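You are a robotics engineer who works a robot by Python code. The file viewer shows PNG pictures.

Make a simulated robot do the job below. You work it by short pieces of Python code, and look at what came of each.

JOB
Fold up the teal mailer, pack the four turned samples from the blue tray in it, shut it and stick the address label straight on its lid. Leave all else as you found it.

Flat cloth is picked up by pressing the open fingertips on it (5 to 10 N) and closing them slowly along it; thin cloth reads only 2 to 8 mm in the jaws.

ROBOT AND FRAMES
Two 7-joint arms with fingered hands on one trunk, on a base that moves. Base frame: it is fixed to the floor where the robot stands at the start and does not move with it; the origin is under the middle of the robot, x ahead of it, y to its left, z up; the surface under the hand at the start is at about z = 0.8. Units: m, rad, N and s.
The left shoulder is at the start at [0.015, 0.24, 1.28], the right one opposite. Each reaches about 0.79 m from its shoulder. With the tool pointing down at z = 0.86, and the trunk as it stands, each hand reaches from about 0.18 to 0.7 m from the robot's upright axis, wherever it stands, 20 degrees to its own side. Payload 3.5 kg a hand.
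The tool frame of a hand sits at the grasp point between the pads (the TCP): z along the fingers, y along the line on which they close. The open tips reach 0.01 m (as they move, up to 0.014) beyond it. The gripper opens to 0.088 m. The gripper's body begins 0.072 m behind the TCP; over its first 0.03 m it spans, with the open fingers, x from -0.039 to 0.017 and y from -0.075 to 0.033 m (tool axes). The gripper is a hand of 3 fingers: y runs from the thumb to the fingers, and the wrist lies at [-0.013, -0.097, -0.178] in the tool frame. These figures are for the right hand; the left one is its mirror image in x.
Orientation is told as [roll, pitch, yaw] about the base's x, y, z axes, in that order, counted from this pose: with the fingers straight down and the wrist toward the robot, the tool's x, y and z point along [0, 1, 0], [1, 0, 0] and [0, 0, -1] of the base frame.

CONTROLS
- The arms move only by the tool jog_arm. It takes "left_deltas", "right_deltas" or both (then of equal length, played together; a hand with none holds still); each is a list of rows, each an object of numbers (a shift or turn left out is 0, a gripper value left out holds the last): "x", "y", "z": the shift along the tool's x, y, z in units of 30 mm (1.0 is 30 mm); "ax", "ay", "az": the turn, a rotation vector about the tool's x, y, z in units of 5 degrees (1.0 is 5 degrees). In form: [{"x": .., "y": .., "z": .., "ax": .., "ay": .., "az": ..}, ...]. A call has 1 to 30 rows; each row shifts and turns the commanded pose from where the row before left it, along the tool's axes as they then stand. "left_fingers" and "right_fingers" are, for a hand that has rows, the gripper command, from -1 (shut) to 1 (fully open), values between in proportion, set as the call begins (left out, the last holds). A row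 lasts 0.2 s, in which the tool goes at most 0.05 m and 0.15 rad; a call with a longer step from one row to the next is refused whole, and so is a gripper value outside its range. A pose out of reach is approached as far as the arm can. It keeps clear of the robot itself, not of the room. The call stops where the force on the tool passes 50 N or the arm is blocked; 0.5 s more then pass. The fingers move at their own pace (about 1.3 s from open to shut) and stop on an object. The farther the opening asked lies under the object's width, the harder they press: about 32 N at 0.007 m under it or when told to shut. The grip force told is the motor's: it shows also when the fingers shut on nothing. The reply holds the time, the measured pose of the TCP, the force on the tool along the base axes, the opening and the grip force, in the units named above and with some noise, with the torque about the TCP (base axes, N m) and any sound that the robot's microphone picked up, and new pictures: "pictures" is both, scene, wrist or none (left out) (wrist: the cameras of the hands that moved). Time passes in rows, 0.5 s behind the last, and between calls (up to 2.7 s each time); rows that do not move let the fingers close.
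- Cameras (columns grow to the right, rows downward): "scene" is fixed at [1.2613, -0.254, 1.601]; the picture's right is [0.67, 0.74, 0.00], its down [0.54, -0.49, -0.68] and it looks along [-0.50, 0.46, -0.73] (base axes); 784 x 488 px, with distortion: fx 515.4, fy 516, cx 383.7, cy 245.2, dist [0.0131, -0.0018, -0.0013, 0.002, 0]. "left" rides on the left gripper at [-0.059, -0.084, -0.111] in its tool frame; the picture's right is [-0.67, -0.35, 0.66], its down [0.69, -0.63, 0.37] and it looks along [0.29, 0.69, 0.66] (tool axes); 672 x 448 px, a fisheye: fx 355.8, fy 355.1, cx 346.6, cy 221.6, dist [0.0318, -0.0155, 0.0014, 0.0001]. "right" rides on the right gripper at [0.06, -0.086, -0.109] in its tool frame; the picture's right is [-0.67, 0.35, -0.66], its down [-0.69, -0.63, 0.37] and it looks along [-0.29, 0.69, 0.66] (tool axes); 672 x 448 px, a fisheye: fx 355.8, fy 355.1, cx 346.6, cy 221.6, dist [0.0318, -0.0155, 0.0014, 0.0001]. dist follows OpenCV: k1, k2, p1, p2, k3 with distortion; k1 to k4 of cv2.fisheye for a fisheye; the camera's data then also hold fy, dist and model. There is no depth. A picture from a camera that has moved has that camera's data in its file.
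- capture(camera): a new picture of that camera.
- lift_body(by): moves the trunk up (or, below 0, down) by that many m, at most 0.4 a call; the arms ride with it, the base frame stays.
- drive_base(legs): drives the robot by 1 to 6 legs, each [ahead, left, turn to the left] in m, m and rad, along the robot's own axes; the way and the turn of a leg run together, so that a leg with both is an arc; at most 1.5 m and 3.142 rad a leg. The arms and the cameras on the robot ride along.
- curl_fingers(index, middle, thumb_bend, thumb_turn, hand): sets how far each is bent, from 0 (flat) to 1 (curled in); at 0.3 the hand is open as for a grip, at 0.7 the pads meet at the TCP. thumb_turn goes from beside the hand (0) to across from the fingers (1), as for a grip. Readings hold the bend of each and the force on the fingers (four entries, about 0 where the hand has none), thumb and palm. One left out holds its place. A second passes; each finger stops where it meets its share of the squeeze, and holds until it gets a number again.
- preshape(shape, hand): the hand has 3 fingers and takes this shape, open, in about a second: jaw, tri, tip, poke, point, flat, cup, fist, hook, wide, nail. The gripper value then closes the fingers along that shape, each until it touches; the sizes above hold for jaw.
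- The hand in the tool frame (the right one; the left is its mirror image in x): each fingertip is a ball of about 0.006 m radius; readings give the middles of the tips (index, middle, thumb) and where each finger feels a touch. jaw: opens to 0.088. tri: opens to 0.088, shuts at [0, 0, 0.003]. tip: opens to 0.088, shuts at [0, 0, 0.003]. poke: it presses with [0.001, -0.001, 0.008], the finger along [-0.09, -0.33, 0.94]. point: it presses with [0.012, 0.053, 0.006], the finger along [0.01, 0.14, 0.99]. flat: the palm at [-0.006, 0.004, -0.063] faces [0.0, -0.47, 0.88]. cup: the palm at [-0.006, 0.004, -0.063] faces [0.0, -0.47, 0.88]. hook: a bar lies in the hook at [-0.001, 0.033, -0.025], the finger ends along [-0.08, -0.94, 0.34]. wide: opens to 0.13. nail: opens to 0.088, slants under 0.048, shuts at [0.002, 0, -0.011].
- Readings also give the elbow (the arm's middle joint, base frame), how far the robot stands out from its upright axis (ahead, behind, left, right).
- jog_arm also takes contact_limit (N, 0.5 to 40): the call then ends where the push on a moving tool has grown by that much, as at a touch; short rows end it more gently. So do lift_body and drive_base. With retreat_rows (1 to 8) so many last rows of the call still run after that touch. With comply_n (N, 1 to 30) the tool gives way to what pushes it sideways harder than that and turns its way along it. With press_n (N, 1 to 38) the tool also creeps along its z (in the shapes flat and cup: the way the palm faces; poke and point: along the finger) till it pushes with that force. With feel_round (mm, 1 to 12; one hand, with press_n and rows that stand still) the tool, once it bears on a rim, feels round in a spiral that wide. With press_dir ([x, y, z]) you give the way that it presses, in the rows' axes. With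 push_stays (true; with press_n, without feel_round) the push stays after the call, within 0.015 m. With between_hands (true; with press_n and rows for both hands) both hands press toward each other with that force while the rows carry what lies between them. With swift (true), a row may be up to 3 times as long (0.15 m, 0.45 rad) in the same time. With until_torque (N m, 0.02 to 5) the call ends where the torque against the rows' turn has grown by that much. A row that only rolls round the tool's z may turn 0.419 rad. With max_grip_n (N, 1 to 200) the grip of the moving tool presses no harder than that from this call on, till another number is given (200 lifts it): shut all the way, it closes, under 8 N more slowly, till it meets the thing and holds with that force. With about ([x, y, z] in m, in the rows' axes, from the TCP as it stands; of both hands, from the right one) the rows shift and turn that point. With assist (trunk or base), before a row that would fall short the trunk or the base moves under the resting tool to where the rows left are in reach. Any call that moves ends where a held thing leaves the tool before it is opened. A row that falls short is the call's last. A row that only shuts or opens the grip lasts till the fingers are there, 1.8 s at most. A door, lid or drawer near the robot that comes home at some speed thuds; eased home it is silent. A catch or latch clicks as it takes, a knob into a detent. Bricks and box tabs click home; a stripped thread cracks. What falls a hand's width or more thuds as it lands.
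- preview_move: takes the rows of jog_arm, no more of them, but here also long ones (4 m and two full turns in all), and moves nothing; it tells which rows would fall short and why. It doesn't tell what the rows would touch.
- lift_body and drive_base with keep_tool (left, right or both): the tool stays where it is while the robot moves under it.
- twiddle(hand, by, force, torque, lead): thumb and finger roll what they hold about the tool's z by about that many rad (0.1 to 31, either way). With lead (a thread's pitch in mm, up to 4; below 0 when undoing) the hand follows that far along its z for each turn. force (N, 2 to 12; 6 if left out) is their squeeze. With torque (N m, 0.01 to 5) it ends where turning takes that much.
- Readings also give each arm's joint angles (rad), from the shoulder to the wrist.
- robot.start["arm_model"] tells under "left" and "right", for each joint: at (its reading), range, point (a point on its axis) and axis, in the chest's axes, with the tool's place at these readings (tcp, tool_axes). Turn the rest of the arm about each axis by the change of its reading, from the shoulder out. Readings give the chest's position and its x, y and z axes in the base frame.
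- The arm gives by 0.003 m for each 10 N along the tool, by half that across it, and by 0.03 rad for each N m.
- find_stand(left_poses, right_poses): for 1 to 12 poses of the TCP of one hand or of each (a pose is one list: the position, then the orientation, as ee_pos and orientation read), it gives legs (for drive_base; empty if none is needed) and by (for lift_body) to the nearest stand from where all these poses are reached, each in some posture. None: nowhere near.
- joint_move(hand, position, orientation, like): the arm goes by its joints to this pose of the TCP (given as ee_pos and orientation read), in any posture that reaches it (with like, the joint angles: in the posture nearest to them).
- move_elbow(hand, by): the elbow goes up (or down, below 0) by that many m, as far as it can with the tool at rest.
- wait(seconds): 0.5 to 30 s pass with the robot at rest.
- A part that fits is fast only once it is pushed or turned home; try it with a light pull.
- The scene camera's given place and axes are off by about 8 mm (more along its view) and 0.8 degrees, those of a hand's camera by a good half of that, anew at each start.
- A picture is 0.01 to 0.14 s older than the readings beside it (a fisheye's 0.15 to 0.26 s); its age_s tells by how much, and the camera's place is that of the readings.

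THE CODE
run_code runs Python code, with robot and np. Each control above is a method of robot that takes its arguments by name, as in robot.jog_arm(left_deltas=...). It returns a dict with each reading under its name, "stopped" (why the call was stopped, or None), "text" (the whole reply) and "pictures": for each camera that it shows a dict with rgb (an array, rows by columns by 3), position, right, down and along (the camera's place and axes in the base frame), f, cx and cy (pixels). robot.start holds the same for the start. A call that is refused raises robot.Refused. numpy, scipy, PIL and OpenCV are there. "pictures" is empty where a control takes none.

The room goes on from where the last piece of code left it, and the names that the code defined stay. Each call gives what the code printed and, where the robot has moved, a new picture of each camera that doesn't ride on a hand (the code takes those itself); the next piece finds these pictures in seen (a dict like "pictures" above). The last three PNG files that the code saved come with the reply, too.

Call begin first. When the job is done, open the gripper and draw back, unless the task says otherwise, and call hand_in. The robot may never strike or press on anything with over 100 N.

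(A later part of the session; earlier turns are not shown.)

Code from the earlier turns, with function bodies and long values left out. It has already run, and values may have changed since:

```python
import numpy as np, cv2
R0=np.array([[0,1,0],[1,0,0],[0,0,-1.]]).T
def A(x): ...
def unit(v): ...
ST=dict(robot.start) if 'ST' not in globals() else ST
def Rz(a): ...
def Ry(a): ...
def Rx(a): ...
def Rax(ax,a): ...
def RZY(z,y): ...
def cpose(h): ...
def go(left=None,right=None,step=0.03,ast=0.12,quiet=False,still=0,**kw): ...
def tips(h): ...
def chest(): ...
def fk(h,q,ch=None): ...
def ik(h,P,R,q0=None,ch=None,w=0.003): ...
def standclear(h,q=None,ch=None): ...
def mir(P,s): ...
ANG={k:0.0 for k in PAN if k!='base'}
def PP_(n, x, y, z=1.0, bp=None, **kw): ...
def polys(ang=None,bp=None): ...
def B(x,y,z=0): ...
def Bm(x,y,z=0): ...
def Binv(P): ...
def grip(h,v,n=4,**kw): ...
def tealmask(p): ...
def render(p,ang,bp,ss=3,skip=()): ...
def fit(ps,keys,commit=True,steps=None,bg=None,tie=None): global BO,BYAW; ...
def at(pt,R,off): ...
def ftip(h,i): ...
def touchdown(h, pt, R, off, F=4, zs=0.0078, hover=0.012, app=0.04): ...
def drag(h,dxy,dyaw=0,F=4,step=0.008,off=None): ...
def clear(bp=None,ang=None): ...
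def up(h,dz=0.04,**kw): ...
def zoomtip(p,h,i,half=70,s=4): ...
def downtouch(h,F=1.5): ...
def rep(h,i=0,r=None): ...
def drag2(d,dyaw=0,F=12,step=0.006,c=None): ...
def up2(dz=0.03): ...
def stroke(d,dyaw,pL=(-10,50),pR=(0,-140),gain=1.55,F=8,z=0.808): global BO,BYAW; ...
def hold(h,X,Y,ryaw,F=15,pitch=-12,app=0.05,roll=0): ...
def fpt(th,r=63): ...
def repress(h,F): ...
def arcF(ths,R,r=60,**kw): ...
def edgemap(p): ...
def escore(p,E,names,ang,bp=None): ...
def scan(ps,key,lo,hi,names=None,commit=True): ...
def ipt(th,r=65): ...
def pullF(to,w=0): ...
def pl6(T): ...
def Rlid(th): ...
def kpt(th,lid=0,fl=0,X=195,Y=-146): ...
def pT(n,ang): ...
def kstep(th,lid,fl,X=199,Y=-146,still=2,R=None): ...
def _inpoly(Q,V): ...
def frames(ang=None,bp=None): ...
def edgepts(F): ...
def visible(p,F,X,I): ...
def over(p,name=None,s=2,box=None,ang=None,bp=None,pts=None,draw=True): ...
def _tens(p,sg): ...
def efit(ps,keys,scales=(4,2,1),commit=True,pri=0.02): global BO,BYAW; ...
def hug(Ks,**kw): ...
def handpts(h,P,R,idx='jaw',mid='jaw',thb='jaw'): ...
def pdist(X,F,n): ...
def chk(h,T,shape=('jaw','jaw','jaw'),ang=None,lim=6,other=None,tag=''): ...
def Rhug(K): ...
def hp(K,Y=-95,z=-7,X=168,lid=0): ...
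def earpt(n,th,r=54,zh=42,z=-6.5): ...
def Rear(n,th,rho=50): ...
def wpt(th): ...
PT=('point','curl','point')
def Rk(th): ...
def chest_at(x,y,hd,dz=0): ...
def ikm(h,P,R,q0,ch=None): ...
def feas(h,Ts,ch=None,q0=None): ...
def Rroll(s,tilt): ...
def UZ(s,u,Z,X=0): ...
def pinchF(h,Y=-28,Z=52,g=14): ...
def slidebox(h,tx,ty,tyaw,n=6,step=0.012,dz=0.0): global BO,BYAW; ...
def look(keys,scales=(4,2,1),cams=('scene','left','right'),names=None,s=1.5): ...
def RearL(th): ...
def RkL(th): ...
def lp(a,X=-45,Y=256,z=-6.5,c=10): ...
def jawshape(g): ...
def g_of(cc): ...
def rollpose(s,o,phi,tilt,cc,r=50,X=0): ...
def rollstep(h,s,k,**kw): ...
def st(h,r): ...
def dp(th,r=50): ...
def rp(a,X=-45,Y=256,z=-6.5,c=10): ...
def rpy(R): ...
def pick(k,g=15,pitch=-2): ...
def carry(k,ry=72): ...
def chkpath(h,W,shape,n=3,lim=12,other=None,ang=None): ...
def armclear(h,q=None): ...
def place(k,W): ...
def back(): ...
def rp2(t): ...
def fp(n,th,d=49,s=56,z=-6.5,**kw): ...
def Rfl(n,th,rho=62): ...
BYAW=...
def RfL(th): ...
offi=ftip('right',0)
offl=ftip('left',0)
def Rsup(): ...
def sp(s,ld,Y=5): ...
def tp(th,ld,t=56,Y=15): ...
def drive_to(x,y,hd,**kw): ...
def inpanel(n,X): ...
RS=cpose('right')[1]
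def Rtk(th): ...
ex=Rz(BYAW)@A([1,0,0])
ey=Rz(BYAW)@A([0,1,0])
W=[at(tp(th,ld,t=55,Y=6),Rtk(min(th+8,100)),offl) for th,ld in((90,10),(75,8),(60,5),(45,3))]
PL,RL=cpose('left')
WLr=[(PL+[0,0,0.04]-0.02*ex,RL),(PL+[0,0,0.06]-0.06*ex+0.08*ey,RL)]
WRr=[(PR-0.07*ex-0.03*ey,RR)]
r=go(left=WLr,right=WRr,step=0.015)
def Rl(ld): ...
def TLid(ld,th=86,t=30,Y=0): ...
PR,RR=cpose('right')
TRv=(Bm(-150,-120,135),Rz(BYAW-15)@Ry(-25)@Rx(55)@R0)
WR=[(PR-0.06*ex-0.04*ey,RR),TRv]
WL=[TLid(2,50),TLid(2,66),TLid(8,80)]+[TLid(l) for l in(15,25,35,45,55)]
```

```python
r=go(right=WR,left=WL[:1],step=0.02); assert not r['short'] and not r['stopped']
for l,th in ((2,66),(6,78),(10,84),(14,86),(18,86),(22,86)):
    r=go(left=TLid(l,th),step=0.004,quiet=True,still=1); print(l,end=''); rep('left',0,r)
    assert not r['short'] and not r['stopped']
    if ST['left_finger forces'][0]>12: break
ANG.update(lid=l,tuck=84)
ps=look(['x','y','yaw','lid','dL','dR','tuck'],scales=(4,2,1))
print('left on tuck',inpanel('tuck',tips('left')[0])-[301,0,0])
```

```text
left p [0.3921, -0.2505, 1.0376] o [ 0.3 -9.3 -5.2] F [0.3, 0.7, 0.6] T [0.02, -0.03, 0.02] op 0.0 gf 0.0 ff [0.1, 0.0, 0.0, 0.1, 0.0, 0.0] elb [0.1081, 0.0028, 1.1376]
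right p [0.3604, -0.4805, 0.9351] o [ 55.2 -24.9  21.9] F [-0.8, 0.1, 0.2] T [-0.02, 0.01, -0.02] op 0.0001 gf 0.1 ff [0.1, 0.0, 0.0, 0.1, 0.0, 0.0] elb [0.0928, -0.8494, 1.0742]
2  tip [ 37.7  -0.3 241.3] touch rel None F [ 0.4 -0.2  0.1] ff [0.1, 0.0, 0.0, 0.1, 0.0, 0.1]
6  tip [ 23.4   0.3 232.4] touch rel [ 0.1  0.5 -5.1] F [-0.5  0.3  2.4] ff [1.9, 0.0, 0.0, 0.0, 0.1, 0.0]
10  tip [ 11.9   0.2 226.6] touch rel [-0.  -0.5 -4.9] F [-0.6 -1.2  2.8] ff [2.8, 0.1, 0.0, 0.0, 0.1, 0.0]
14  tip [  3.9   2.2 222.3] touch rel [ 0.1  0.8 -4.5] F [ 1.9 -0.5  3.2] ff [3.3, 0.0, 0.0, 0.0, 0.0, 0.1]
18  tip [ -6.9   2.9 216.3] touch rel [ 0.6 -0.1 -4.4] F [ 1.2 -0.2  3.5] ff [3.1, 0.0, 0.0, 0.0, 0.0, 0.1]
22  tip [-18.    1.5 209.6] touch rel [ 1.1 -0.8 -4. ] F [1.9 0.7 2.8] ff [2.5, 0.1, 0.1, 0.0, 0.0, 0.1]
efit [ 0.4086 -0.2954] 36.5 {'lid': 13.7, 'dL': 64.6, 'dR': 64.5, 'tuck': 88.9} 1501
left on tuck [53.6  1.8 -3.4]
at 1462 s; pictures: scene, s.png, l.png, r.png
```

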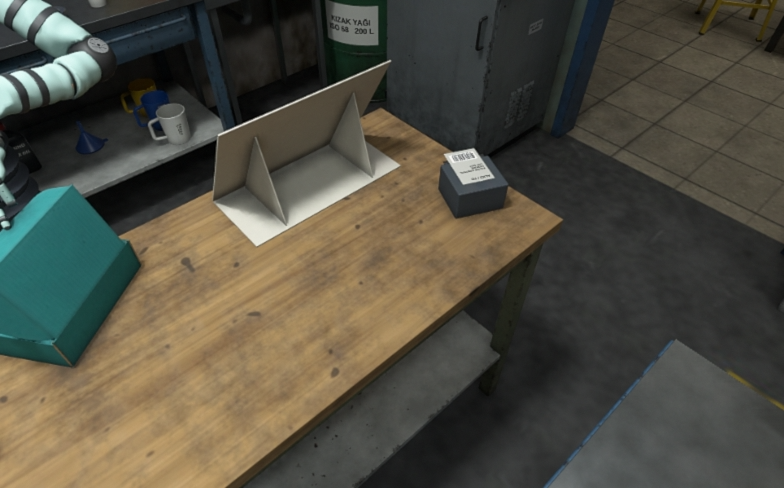

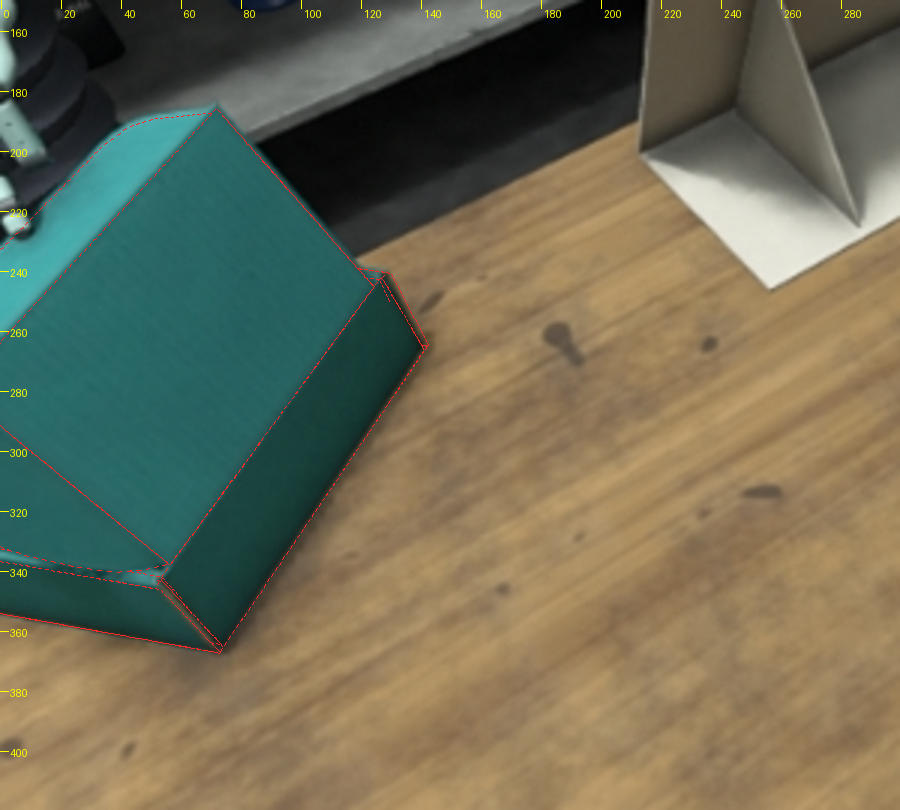

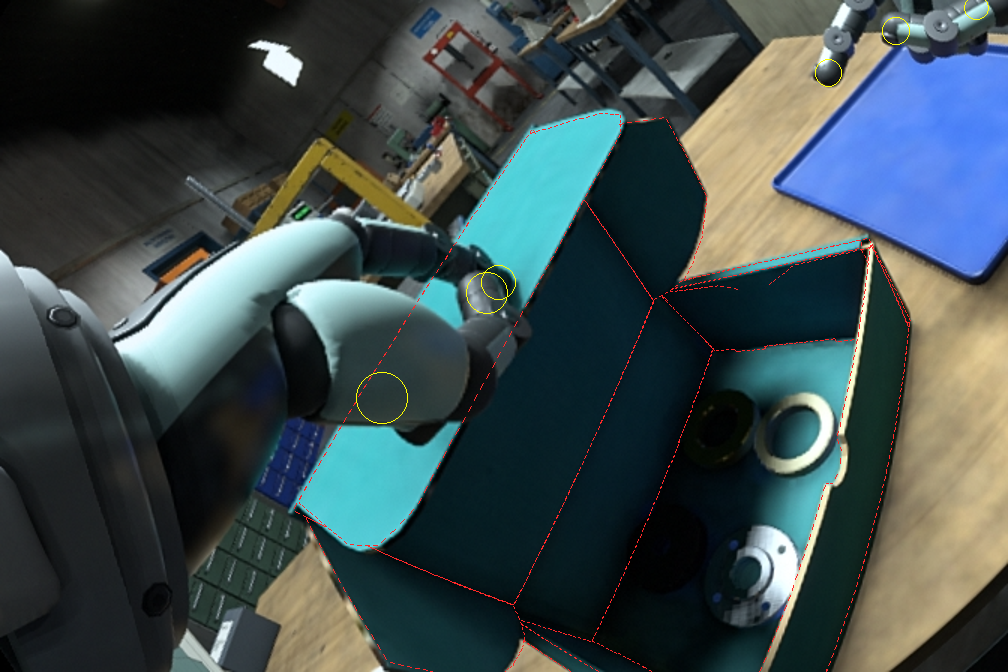

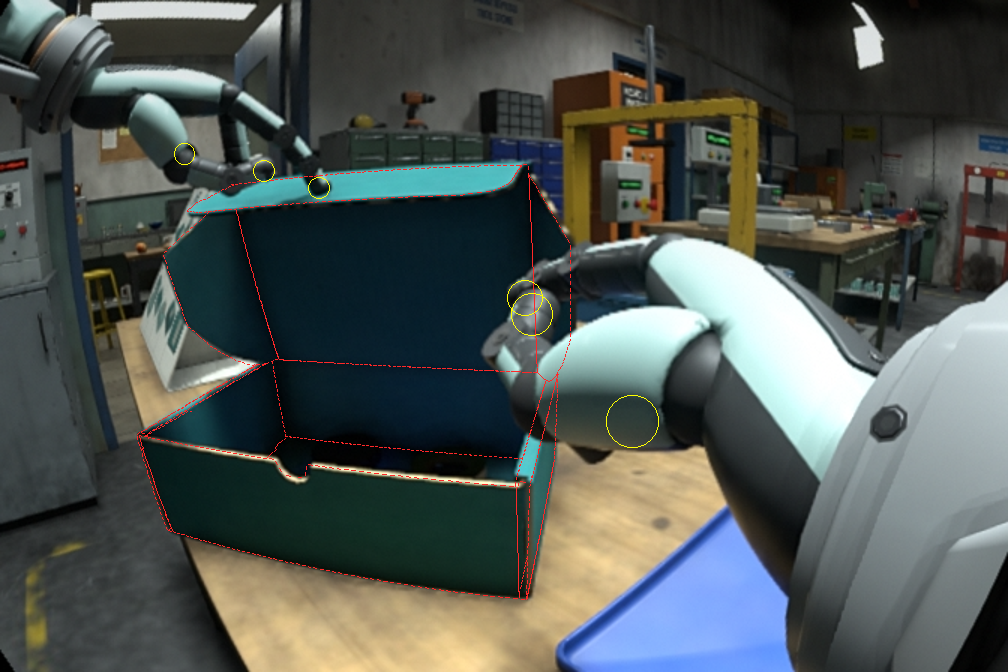

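```python
W=[at(tp(th,ld,t=50,Y=0),Rl(10),offl) for th,ld in((80,11),(68,7),(50,3))]
r=go(left=W,step=0.006,quiet=True); rep('left',0,r)
ANG.update(tuck=67.5,lid=2)
def Rf(h,ld):
    return (Rz(BYAW-20)@Ry(-10)@Rx(-50)@R0) if h=='left' else (Rz(BYAW-5)@Ry(-10)@Rx(50)@R0)
def TF(h,ld,th,d=32,s=112):
    n='dL' if h=='left' else 'dR'
    return at(fp(n,th,d,s,lid=ld),Rf(h,ld),offl if h=='left' else offi)
for h in('left','right'):
    W=[TF(h,3,45),TF(h,3,65),TF(h,3,93),TF(h,20,93),TF(h,35,93),TF(h,52,93)]
    print(h,feas(h,W)); print([w[0].round(3).tolist() for w in W])
    for (ld,th),w in zip(((3,64),(3,65),(3,93),(20,93),(35,93),(52,93)),W): chk(h,w,PT,ang=dict(lid=ld,dL=th,dR=th),lim=12,tag=(ld,th))
```

```text
tip [ 25.6   3.9 258.6] touch rel None F [-0.2  0.  -0.1] ff [0.0, 0.1, 0.1, 0.0, 0.0, 0.0]
left 0/0.52j4/s17 0/0.51j4/s18 0/0.50j4/s18 0/0.46j4/s20 0/0.47j4/s22 0/0.52j4/s22
[[0.316, -0.164, 0.966], [0.313, -0.175, 0.965], [0.317, -0.191, 0.964], [0.293, -0.209, 0.947], [0.275, -0.221, 0.925], [0.262, -0.231, 0.895]]
(3, 64) {'index2-dL': 11}
(3, 65) {'index1-dL': 11, 'index2-dL': 1}
(3, 93) {'index1-dL': 10, 'index2-dL': 0}
(20, 93) {'index1-dL': 10, 'index2-dL': 0}
(35, 93) {'index1-dL': 10, 'index2-dL': 0}
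(52, 93) {'index1-dL': 10, 'index2-dL': 0}
right 0/0.65j7 0/0.77j7 0/0.86j7 0/0.91j4 0/0.90j4 0/0.94j4
[[0.489, -0.41, 0.966], [0.478, -0.409, 0.965], [0.464, -0.401, 0.964], [0.44, -0.419, 0.947], [0.423, -0.431, 0.926], [0.41, -0.441, 0.895]]
(3, 64) {'index2-dR': 11, 'thumb2-dR': 7, 'thumb3-dR': 6}
(3, 65) {'index1-dR': 9, 'index2-dR': 1, 'thumb2-dR': 8, 'thumb3-dR': 0}
(3, 93) {'index1-dR': 11, 'index2-dR': 1}
(20, 93) {'index1-dR': 11, 'index2-dR': 1}
(35, 93) {'index1-dR': 11, 'index2-dR': 1}
(52, 93) {'index1-dR': 11, 'index2-dR': 1}
at 1465 s; pictures: scene
```

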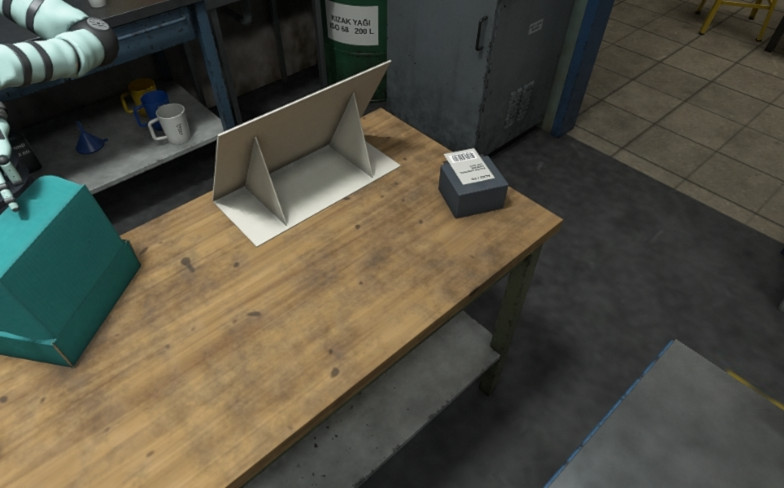

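```python
def Rf(h,ld):
    return (Rz(BYAW-18)@Ry(-10)@Rx(-52)@R0) if h=='left' else (Rz(BYAW+12)@Ry(-10)@Rx(52)@R0)
ex=Rz(BYAW)@A([1,0,0]); ey=Rz(BYAW)@A([0,1,0])
PL,RL=cpose('left'); L0=TF('left',3,60); Q0=TF('right',3,60)
WL=[(PL+[0,0,0.025],RL),(PL+[0,0,0.025]+0.14*ey-0.01*ex,Rz(BYAW-30)@Ry(-10)@Rx(-25)@R0),(L0[0]+0.035*ey+[0,0,0.03],L0[1]),(L0[0]+0.012*ey,L0[1])]
WR=[(Bm(-90,-190,165),Rz(BYAW+5)@Ry(-15)@Rx(52)@R0),(Q0[0]-0.035*ey,Q0[1]),(Q0[0]-0.012*ey,Q0[1])]
wl=chkpath('left',WL,PT,lim=15); wr=chkpath('right',WR,PT,lim=15)
print(feas('left',WL)); print(feas('right',WR+[TF('right',3,93),TF('right',52,93)]))
if min([v[0] for v in list(wl.values())+list(wr.values())]+[99])>=5:
    r=go(left=WL,right=WR,step=0.02); assert not r['short'] and not r['stopped']; print(standclear('left'))
    ps=look(['x','y','yaw','lid','dL','dR','tuck'],scales=(4,2,1))
```

```text
{'index2-dL': (13, 3)}
{'index2-dR': (14, 2)}
0/0.50j4/s27 0/0.19j4/s22 0/0.41j4/s18 0/0.50j4/s17
0/0.89j7 0/0.80j4 0/0.89j7 0/0.82j7 0/0.99j7
left p [0.3052, -0.1648, 0.9662] o [-52.1 -10.1  18.6] F [0.4, 0.0, 0.3] T [-0.02, -0.04, 0.01] op 0.0806 gf 0.1 ff [0.0, 0.0, 0.1, 0.0, 0.1, 0.0] elb [-0.1207, 0.0405, 1.0389]
right p [0.4985, -0.4284, 0.9652] o [ 51.9 -10.3  48.3] F [0.0, 0.1, -0.3] T [-0.01, 0.03, 0.01] op 0.0001 gf 0.2 ff [0.0, 0.1, 0.1, 0.0, 0.0, 0.1] elb [0.2847, -0.7259, 1.1441]
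0.174
efit [ 0.4095 -0.2956] 36.5 {'lid': 3.9, 'dL': 65.5, 'dR': 61.9, 'tuck': 68.4} 1889
at 1471 s; pictures: scene, s.png, l.png, r.png
```

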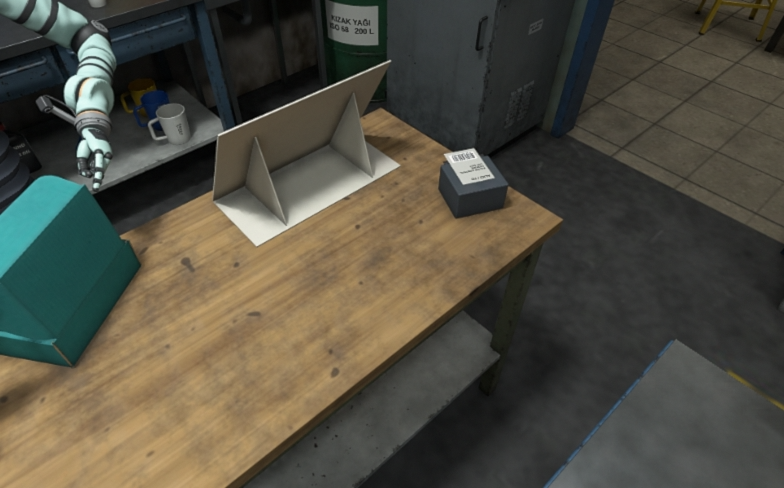

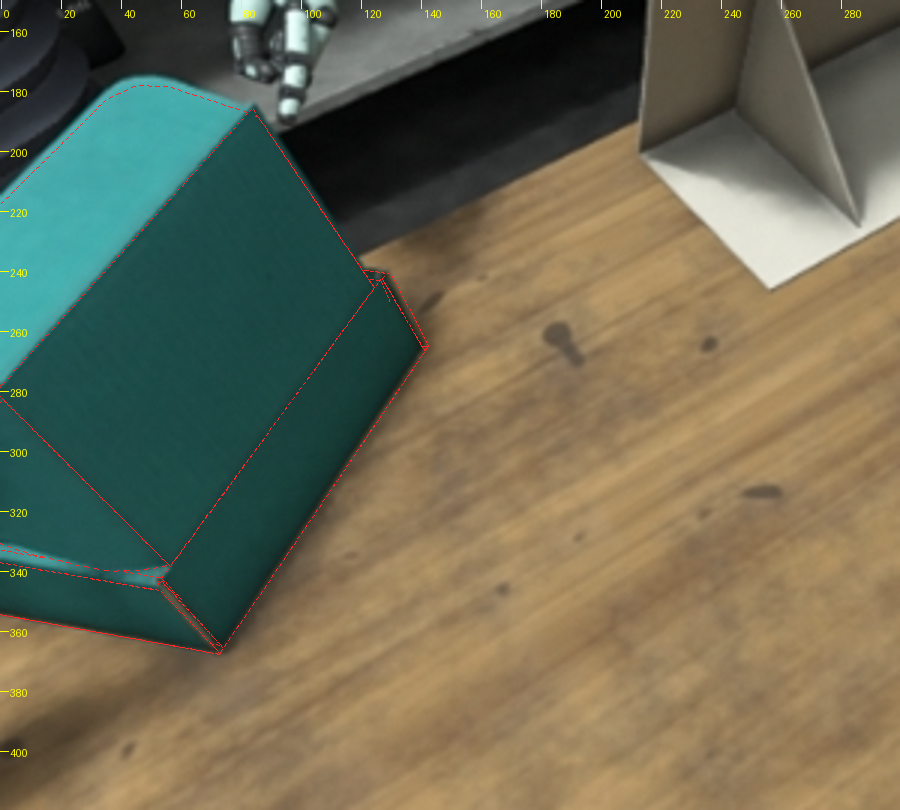

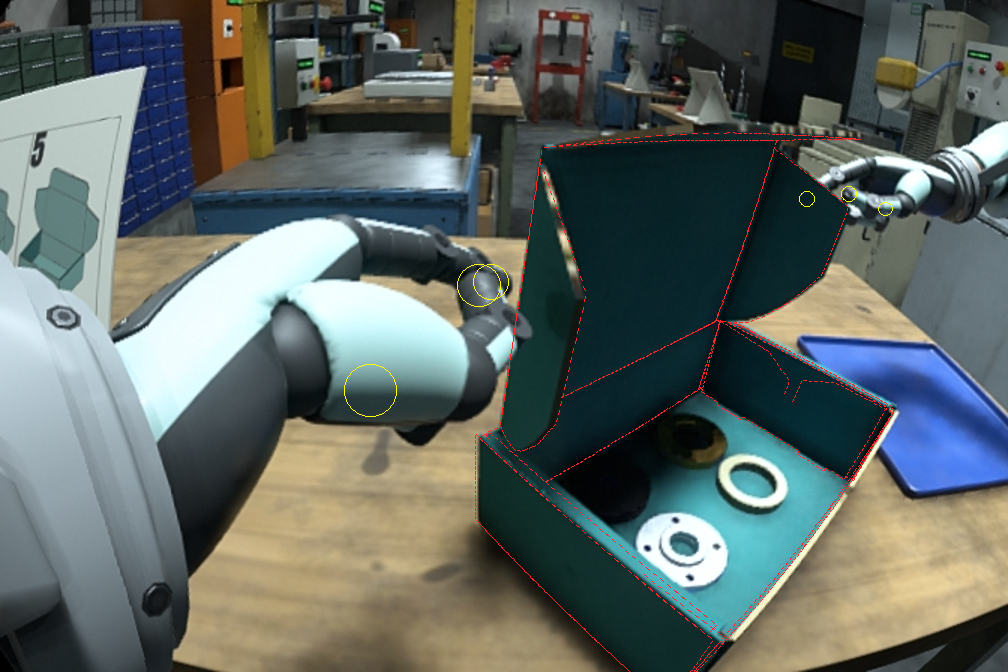

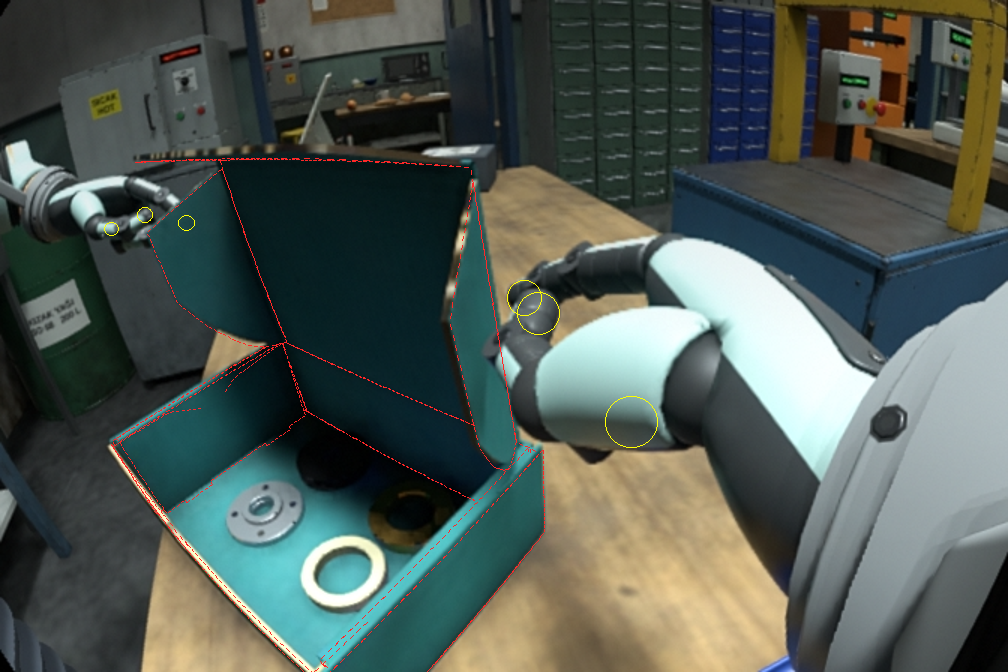

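```python
for th in (64,75,85,95):
    r=go(left=TF('left',4,th),right=TF('right',4,th),step=0.004,quiet=True,still=1); print(th); rep('left',0,r); rep('right',0,r)
    assert not r['short'] and not r['stopped']
ANG.update(dL=90,dR=90)
ps=look(['x','y','yaw','lid','dL','dR','tuck'],scales=(4,2,1))
def onflaps(): print('L on flap',inpanel('dL',tips('left')[0])-[150.5,108,0],'R on flap',inpanel('dR',tips('right')[0])-[150.5,-108,0])
onflaps()
```

```text
64
  tip [ 38.1 128.7 182.8] touch rel [-3.6 -4.7 -0.5] F [ 0.8  0.6 -0.4] ff [0.6, 0.0, 0.0, 0.0, 0.0, 0.0]
  tip [  37.1 -130.2  182.7] touch rel None F [-0.6 -0.1 -0.2] ff [0.0, 0.1, 0.0, 0.0, 0.0, 0.0]
75
  tip [ 33.9 123.1 182.1] touch rel [ 1.6 -6.7  1.8] F [0.8 1.5 0.1] ff [1.5, 0.1, 0.0, 0.1, 0.0, 0.0]
  tip [  34.9 -125.5  181.6] touch rel [1.5 6.7 0.3] F [ 0.2 -0.8  0.1] ff [0.7, 0.0, 0.1, 0.2, 0.0, 0.0]
85
  tip [ 32.1 118.2 182.9] touch rel [ 2.8 -6.3  2.3] F [-0.6  2.1 -0.6] ff [2.4, 0.1, 0.0, 0.0, 0.1, 0.0]
  tip [  32.4 -121.8  181.8] touch rel [2.9 6.8 0.9] F [-0.1 -1.2  0.5] ff [2.0, 0.0, 0.1, 0.1, 0.1, 0.1]
95
  tip [ 31.  115.7 182.5] touch rel [ 1.8 -6.8  0.8] F [0.4 1.9 0.1] ff [2.4, 0.1, 0.0, 0.0, 0.0, 0.0]
  tip [  32.6 -116.2  181.3] touch rel [2.5 6.6 1.5] F [ 0.2 -3.3 -0.5] ff [2.6, 0.0, 0.0, 0.0, 0.0, 0.0]
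efit [ 0.4111 -0.2953] 36.9 {'lid': 7.0, 'dL': 98.6, 'dR': 95.3, 'tuck': 67.1} 1624
L on flap [114.7  26.9 -11.2] R on flap [113.  -26.9  -9.1]
at 1476 s; pictures: scene, s.png, l.png, r.png
```

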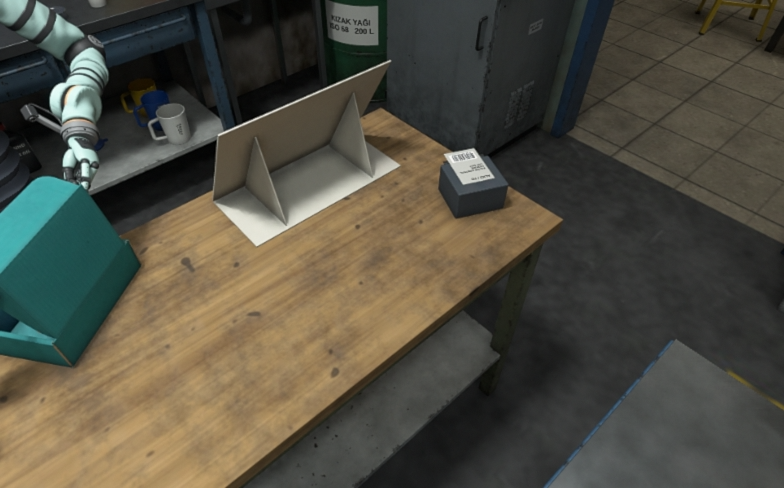

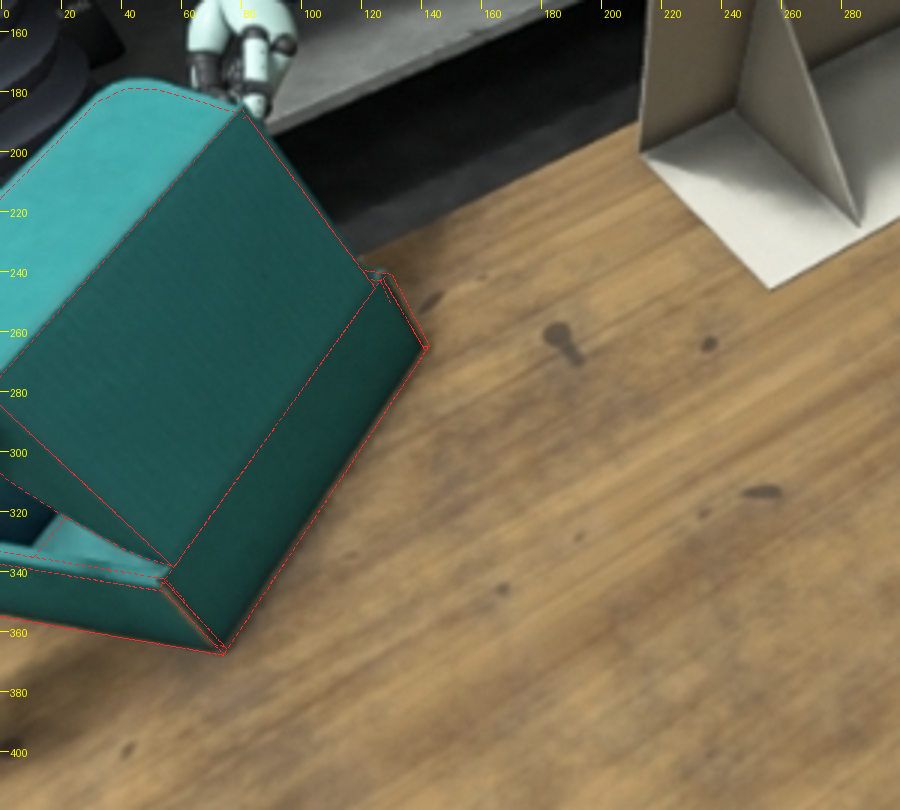

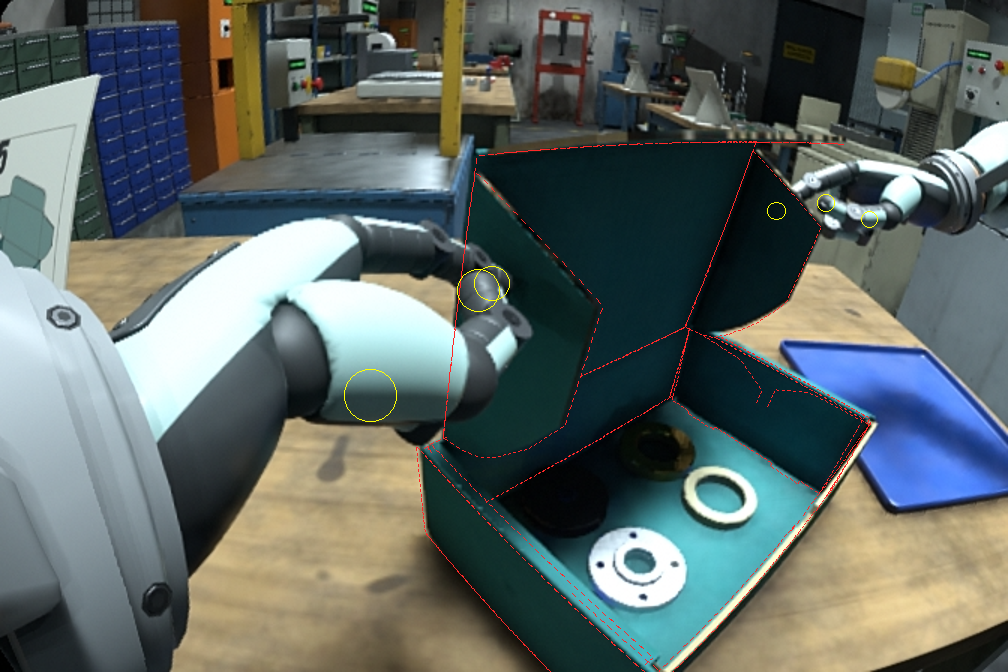

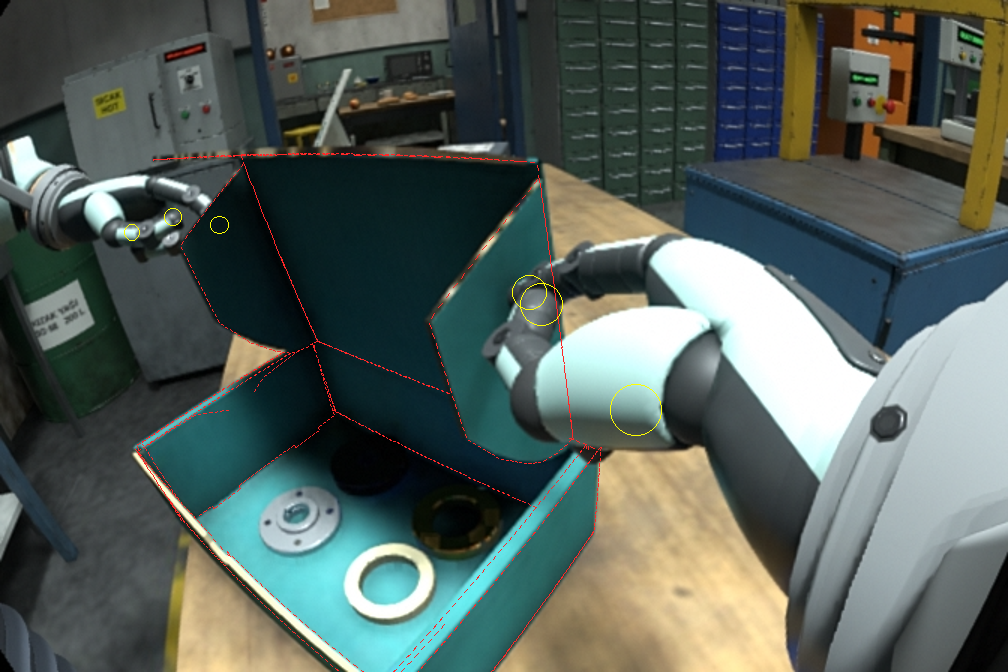

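```python
def hinge(): return PP_('lid',150.5,0,1)
def arc(h,dl,off,dY=0.0):
    P,R=cpose(h); c=hinge(); ey=Rz(BYAW)@A([0,1,0]); f=P+R@off
    f2=c+Rax(-ey,dl)@(f-c)+dY*ey; return (f2-R@off,R)
for k in range(4):
    r=go(left=arc('left',5.5,offl,0.0002),right=arc('right',5.5,offi,-0.0001),step=0.004,quiet=True,still=1); print(k); rep('left',0,r); rep('right',0,r)
    assert not r['short'] and not r['stopped']
ANG.update(lid=26)
ps=look(['x','y','yaw','lid','dL','dR','tuck'],scales=(4,2,1)); onflaps()
```

```text
0
  tip [ 19.3 113.3 179.4] touch rel [ 2.  -6.6  0.9] F [ 0.8  1.5 -0.2] ff [1.7, 0.0, 0.1, 0.0, 0.0, 0.0]
  tip [  16.9 -112.6  176.8] touch rel [3.  6.3 2.8] F [ 0.1 -1.6  0.9] ff [2.0, 0.0, 0.0, 0.0, 0.0, 0.0]
1
  tip [  9.2 114.4 170.1] touch rel [ 1.9 -6.7  1.7] F [0.  2.2 0.3] ff [1.7, 0.0, 0.0, 0.0, 0.0, 0.0]
  tip [   7.9 -115.7  169.9] touch rel [3.4 6.8 1.6] F [-0.8 -1.2  0.4] ff [1.0, 0.1, 0.0, 0.0, 0.0, 0.0]
2
  tip [  0.3 112.4 164.5] touch rel [ 3.6 -4.8  2.6] F [0.1 1.6 0.7] ff [1.1, 0.1, 0.1, 0.1, 0.0, 0.0]
  tip [  -2.2 -114.9  165.4] touch rel [3.5 6.9 2.3] F [-0.1 -2.   0. ] ff [1.1, 0.1, 0.0, 0.1, 0.0, 0.0]
3
  tip [ -8.9 112.5 155.2] touch rel None F [-1.   0.2  0.4] ff [0.0, 0.0, 0.1, 0.0, 0.0, 0.0]
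  tip [  -7.5 -114.2  156. ] touch rel None F [0.3 0.3 0. ] ff [0.0, 0.1, 0.1, 0.1, 0.0, 0.1]
efit [ 0.4086 -0.2955] 36.8 {'lid': 3.0, 'dL': 80.1, 'dR': 81.0, 'tuck': 68.5} 1807
L on flap [88.2 74.  10.7] R on flap [ 88.8 -74.4   4.2]
at 1482 s; pictures: scene, s.png, l.png, r.png
```

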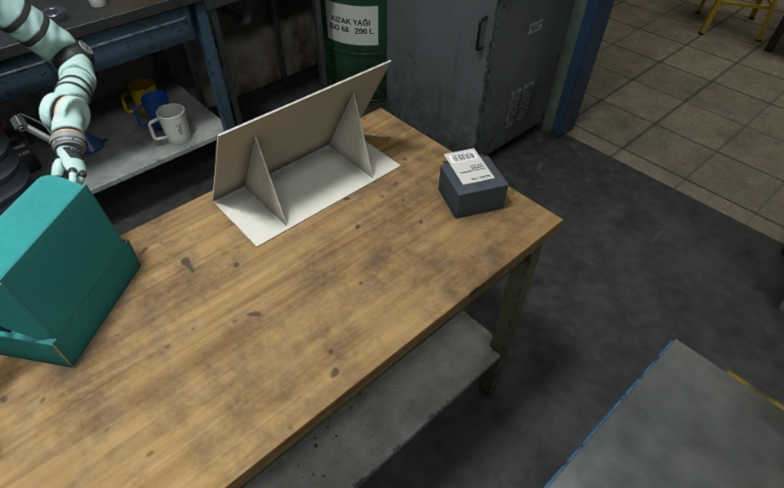

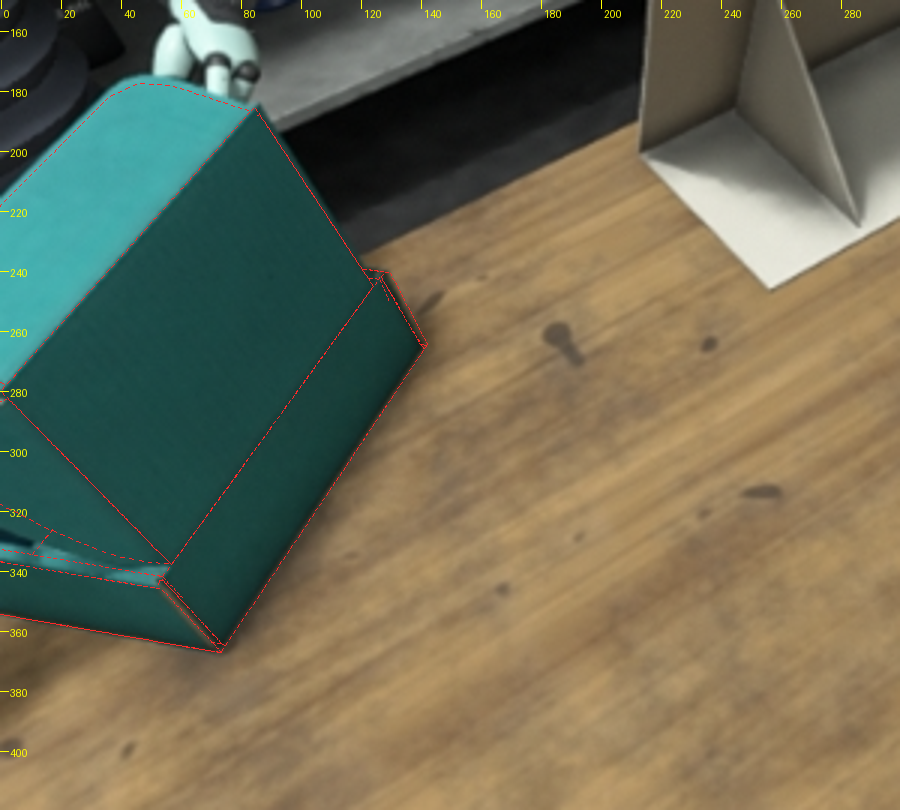

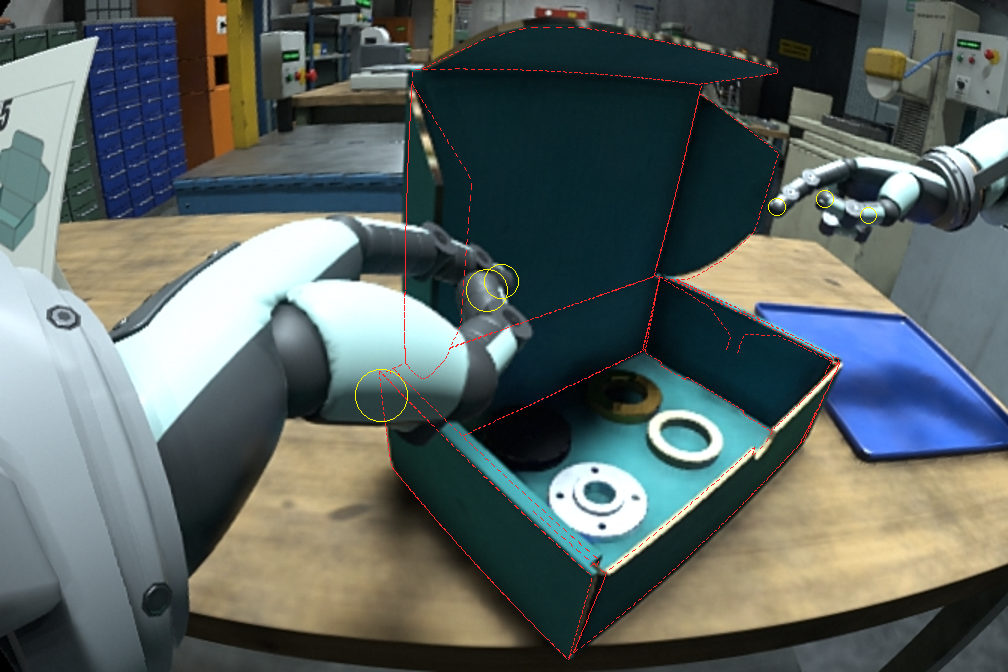

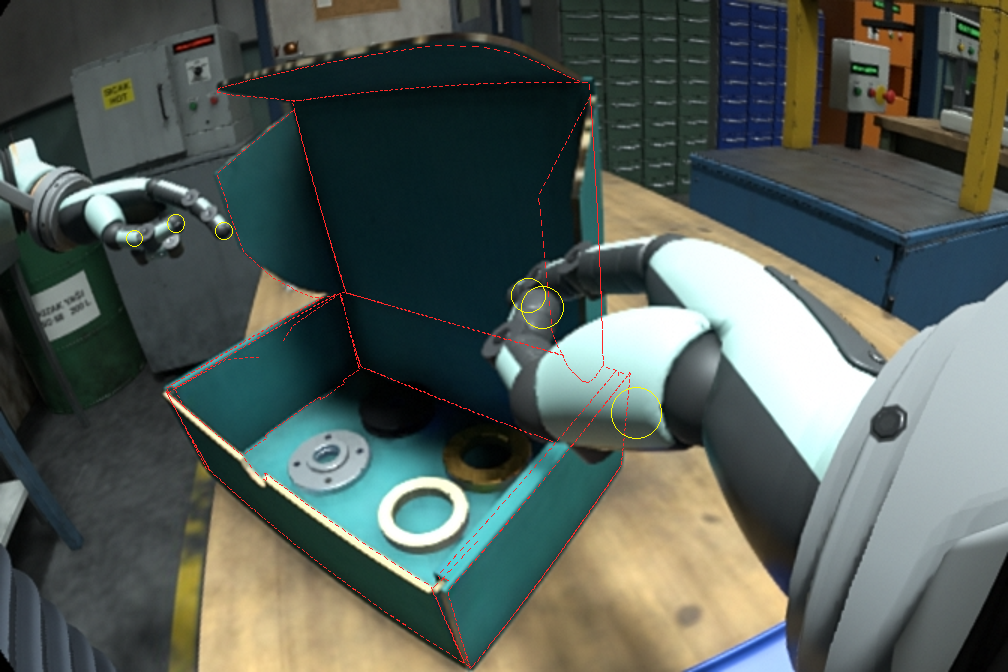

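```python
ANG.update(dL=65,dR=65,lid=3,tuck=68)
ey=Rz(BYAW)@A([0,1,0]); ex=Rz(BYAW)@A([1,0,0])
PL,RL=cpose('left'); PR,RR=cpose('right')
r=go(left=(PL+0.05*ey-0.0*ex,RL),right=(PR-0.05*ey,RR),step=0.015)
def straddle(h,ld,phi,th=93,sf=128,st_=112,d=38,inn=15,back=0):
    sg=1 if h=='left' else -1; n='dL' if sg>0 else 'dR'
    Pf=PP_('lid',150.5+sf,sg*(108-inn),-6.3-back,lid=ld); Pt=fp(n,th,d,st_,z=-7.0,lid=ld)
    y=unit(Pf-Pt); cc=np.linalg.norm(Pf-Pt)*1000
    es=unit(PP_('lid',250,0,1,lid=ld)-PP_('lid',200,0,1,lid=ld)); ey=Rz(BYAW)@A([0,1,0])
    z=-sg*ey*np.cos(np.radians(phi))-es*np.sin(np.radians(phi)); R=RZY(z,y)
    return ((Pf+Pt)/2-R@A([0,0,0.003]),R),cc
for phi in (10,30,50):
    T,cc=straddle('left',3,phi); print('phi',phi,'cc',round(cc,1))
    for ld in (3,45): chk('left',straddle('left',ld,phi)[0],jawshape(g_of(cc)),ang=dict(lid=ld,dL=93,dR=93),lim=6,tag=ld)
    for stand in [None,(-0.02,-0.42,22,0),(-0.03,-0.48,30,0),(-0.03,-0.48,30,-0.08)]:
        ch=None if stand is None else chest_at(*stand)
        print('  ',stand,'L',feas('left',[straddle('left',l,phi)[0] for l in(3,18,33,48)],ch),'| R',feas('right',[straddle('right',l,phi)[0] for l in(3,18,33,48)],ch))
```

```text
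left p [0.2566, -0.1781, 0.9377] o [-52.2 -10.1  18.4] F [0.1, 0.7, -0.9] T [0.0, 0.03, -0.01] op 0.0804 gf 0.0 ff [0.0, 0.0, 0.0, 0.0, 0.0, 0.0] elb [-0.1675, 0.0282, 1.0331]
right p [0.4739, -0.4763, 0.9384] o [ 52.1 -10.1  48.5] F [-0.3, -0.6, 0.7] T [0.04, 0.0, 0.02] op 0.0 gf 0.1 ff [0.1, 0.0, 0.1, 0.1, 0.0, 0.1] elb [0.2626, -0.7575, 1.1349]
phi 10 cc 52.7
3 {'index1-lid': 4, 'index2-lid': -1, 'middle2-lid': 5, 'index1-dL': 4, 'index2-dL': 1, 'middle2-dL': 6, 'thumb3-dL': -7}
45 {'index1-lid': 4, 'index2-lid': -1, 'middle2-lid': 5, 'index1-dL': 4, 'index2-dL': 1, 'middle2-dL': 6, 'thumb3-dL': -7}
   None L 0/0.90j4/s14 0/0.91j2/s17 0/0.88j2/s18 0/0.83j2/s18 | R 11/0.18j4 12/0.17j4 21/0.17j4 38/0.17j4
   (-0.02, -0.42, 22, 0) L 0/0.80j4/s14 0/0.85j4/s17 0/0.95j4/s18 0/0.91j2/s18 | R 0/0.91j4 0/0.88j4 0/0.73j4 1/0.33j4
   (-0.03, -0.48, 30, 0) L 0/1.05j4/s14 0/1.02j2/s17 0/0.96j2/s18 0/0.88j2/s18 | R 0/0.97j4 0/0.94j4 0/0.81j4 0/0.49j4
   (-0.03, -0.48, 30, -0.08) L 0/0.81j4/s14 0/0.81j4/s17 0/0.88j4/s18 0/1.00j4/s18 | R 0/0.94j7 0/1.16j2 0/1.09j2 0/1.02j2
phi 30 cc 52.7
3 {'index1-lid': 1, 'index2-lid': -2, 'middle2-lid': 5, 'index1-tuck': 3, 'index2-tuck': 4, 'index1-dL': 2, 'index2-dL': 2, 'thumb3-dL': -3}
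45 {'index1-lid': 1, 'index2-lid': -2, 'middle2-lid': 5, 'index1-tuck': 3, 'index2-tuck': 4, 'index1-dL': 2, 'index2-dL': 2, 'thumb3-dL': -3}
   None L 0/0.72j4/s16 0/0.71j4/s19 0/0.77j4/s21 0/0.79j2/s22 | R 0/0.57j4 0/0.73j4 0/0.69j4 0/0.37j4
   (-0.02, -0.42, 22, 0) L 0/0.62j4/s16 0/0.61j4/s19 0/0.68j4/s21 0/0.82j4/s22 | R 0/1.09j7 0/1.15j2 0/1.08j2 0/1.00j2
   (-0.03, -0.48, 30, 0) L 0/0.81j2/s16 0/0.65j2/s19 0/0.48j2/s21 0/0.37j2/s22 | R 0/1.05j7 0/1.16j2 0/1.07j2 0/0.99j2
   (-0.03, -0.48, 30, -0.08) L 0/0.68j4/s16 0/0.61j4/s19 0/0.62j4/s21 0/0.71j4/s22 | R 0/0.86j7 0/0.97j4 0/0.97j4 0/1.06j4
phi 50 cc 52.7
3 {'index1-lid': 0, 'index2-lid': -3, 'middle2-lid': 4, 'index1-tuck': 2, 'index2-tuck': 3, 'index1-dL': 6, 'thumb3-dL': 1}
45 {'index1-lid': 0, 'index2-lid': -3, 'middle2-lid': 4, 'index1-tuck': 2, 'index2-tuck': 3, 'index1-dL': 6, 'thumb3-dL': 1}
   None L 0/0.60j4/s17 0/0.53j4/s20 0/0.56j4/s22 0/0.57j2/s23 | R 0/0.97j4 0/1.17j4 0/1.13j2 0/1.02j2
   (-0.02, -0.42, 22, 0) L 0/0.49j4/s17 0/0.42j4/s20 0/0.46j4/s22 0/0.60j4/s23 | R 0/0.85j7 0/0.94j4 0/0.93j4 0/1.04j4
   (-0.03, -0.48, 30, 0) L 0/0.73j4/s17 0/0.62j4/s20 0/0.63j4/s22 0/0.74j4/s23 | R 0/0.79j7 0/0.91j4 0/0.89j4 0/1.00j4
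   (-0.03, -0.48, 30, -0.08) L 0/0.59j4/s17 0/0.45j4/s20 0/0.41j4/s22 0/0.48j4/s23 | R 0/0.66j7 0/0.74j4 0/0.68j4 0/0.74j4
at 1483 s; pictures: scene
```

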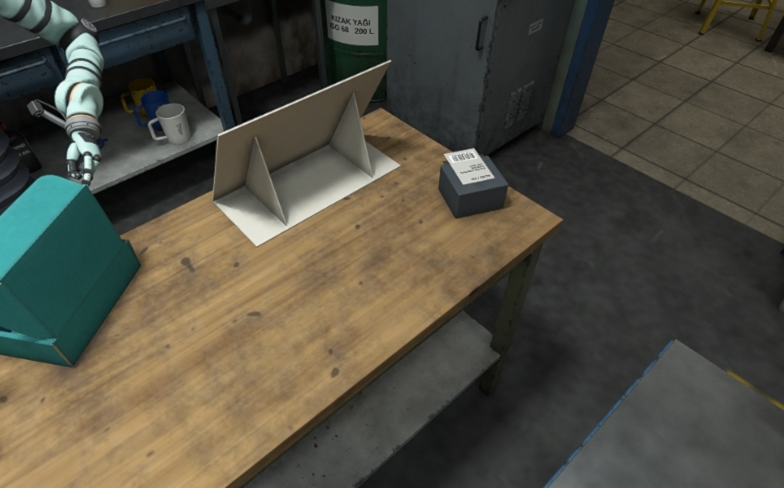

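```python
def straddle(h,ld,phi,th=93,sf=126,st_=112,d=38,inn=15,back=0):
    sg=1 if h=='left' else -1; n='dL' if sg>0 else 'dR'
    Pf=PP_('lid',150.5+sf,sg*(108-inn),-6.3-back,lid=ld); Pt=fp(n,th,d,st_,z=-7.0,lid=ld)
    y=unit(Pf-Pt); cc=np.linalg.norm(Pf-Pt)*1000
    es=unit(PP_('lid',250,0,1,lid=ld)-PP_('lid',200,0,1,lid=ld)); ey=Rz(BYAW)@A([0,1,0])
    z=-sg*ey*np.cos(np.radians(phi))-es*np.sin(np.radians(phi)); z=unit(z-y*(z@y)); R=RZY(z,y)
    return ((Pf+Pt)/2-R@A([0,0,0.003]),R),cc
for phi in (20,35,50):
    T,cc=straddle('left',3,phi); print('phi',phi,'cc',round(cc,1))
    for ld in (3,): chk('left',straddle('left',ld,phi)[0],jawshape(g_of(cc)),ang=dict(lid=ld,dL=93,dR=93),lim=8,tag=ld)
    for stand in [None,(-0.02,-0.42,22,0),(-0.03,-0.48,30,0),(-0.03,-0.48,30,-0.08)]:
        ch=None if stand is None else chest_at(*stand)
        print('  ',stand,'L',feas('left',[straddle('left',l,phi)[0] for l in(3,18,33,48)],ch),'| R',feas('right',[straddle('right',l,phi)[0] for l in(3,18,33,48)],ch))
```

```text
phi 20 cc 52.2
3 {'index1-lid': 4, 'index2-lid': -2, 'middle2-lid': 4, 'index1-dL': 6, 'index2-dL': 6, 'thumb3-dL': 1}
   None L 0/0.87j2/s14 0/0.78j2/s17 0/0.64j2/s20 0/0.49j2/s21 | R 21/0.17j4 6/0.19j4 0/0.32j4 2/0.23j4
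   (-0.02, -0.42, 22, 0) L 0/0.77j4/s14 0/0.69j4/s17 0/0.64j2/s20 0/0.51j2/s21 | R 0/0.82j4 0/1.01j4 0/1.07j4 0/1.02j4
   (-0.03, -0.48, 30, 0) L 0/0.73j2/s14 0/0.65j2/s17 0/0.55j2/s20 0/0.47j2/s21 | R 0/0.89j4 0/1.07j4 0/1.13j4 0/1.09j4
   (-0.03, -0.48, 30, -0.08) L 0/0.88j4/s14 0/0.75j4/s17 0/0.70j4/s20 0/0.60j2/s21 | R 0/0.85j7 0/1.12j7 0/1.09j4 0/1.10j4
phi 35 cc 52.2
3 {'index1-lid': 3, 'index2-lid': -2, 'middle2-lid': 4, 'index1-tuck': 6, 'index2-tuck': 8, 'index1-dL': 6, 'index2-dL': 7, 'thumb3-dL': 1}
   None L 0/0.71j4/s15 0/0.62j4/s19 0/0.62j4/s22 0/0.72j4/s23 | R 0/0.49j4 0/0.84j4 0/0.94j4 0/0.87j4
   (-0.02, -0.42, 22, 0) L 0/0.60j4/s15 0/0.52j4/s19 0/0.53j4/s22 0/0.62j4/s23 | R 0/0.96j7 0/1.17j4 0/1.13j4 0/1.13j2
   (-0.03, -0.48, 30, 0) L 0/0.88j4/s15 0/0.76j4/s19 0/0.74j4/s22 0/0.56j2/s23 | R 0/0.90j7 0/1.12j4 0/1.08j4 0/1.12j2
   (-0.03, -0.48, 30, -0.08) L 0/0.73j4/s15 0/0.58j4/s19 0/0.52j4/s22 0/0.54j4/s23 | R 0/0.73j7 0/0.94j4 0/0.86j4 0/0.88j4
phi 50 cc 52.2
3 {'index1-lid': 1, 'index2-lid': -3, 'middle2-lid': 4, 'index1-tuck': 3, 'index2-tuck': 6, 'index1-dL': 6, 'index2-dL': 8, 'middle2-dL': 7, 'thumb3-dL': 1}
   None L 0/0.61j4/s17 0/0.52j4/s20 0/0.54j4/s22 0/0.59j2/s23 | R 0/0.95j4 0/1.18j4 0/1.16j2 0/1.05j2
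   (-0.02, -0.42, 22, 0) L 0/0.49j4/s17 0/0.41j4/s20 0/0.44j4/s22 0/0.57j4/s23 | R 0/0.79j7 0/0.93j4 0/0.91j4 0/1.00j4
   (-0.03, -0.48, 30, 0) L 0/0.74j4/s17 0/0.62j4/s20 0/0.60j4/s22 0/0.71j4/s23 | R 0/0.74j7 0/0.90j4 0/0.87j4 0/0.95j4
   (-0.03, -0.48, 30, -0.08) L 0/0.61j4/s17 0/0.45j4/s20 0/0.40j4/s22 0/0.45j4/s23 | R 0/0.60j7 0/0.73j4 0/0.66j4 0/0.70j4
at 1483 s; pictures: none, as the robot has not moved
```

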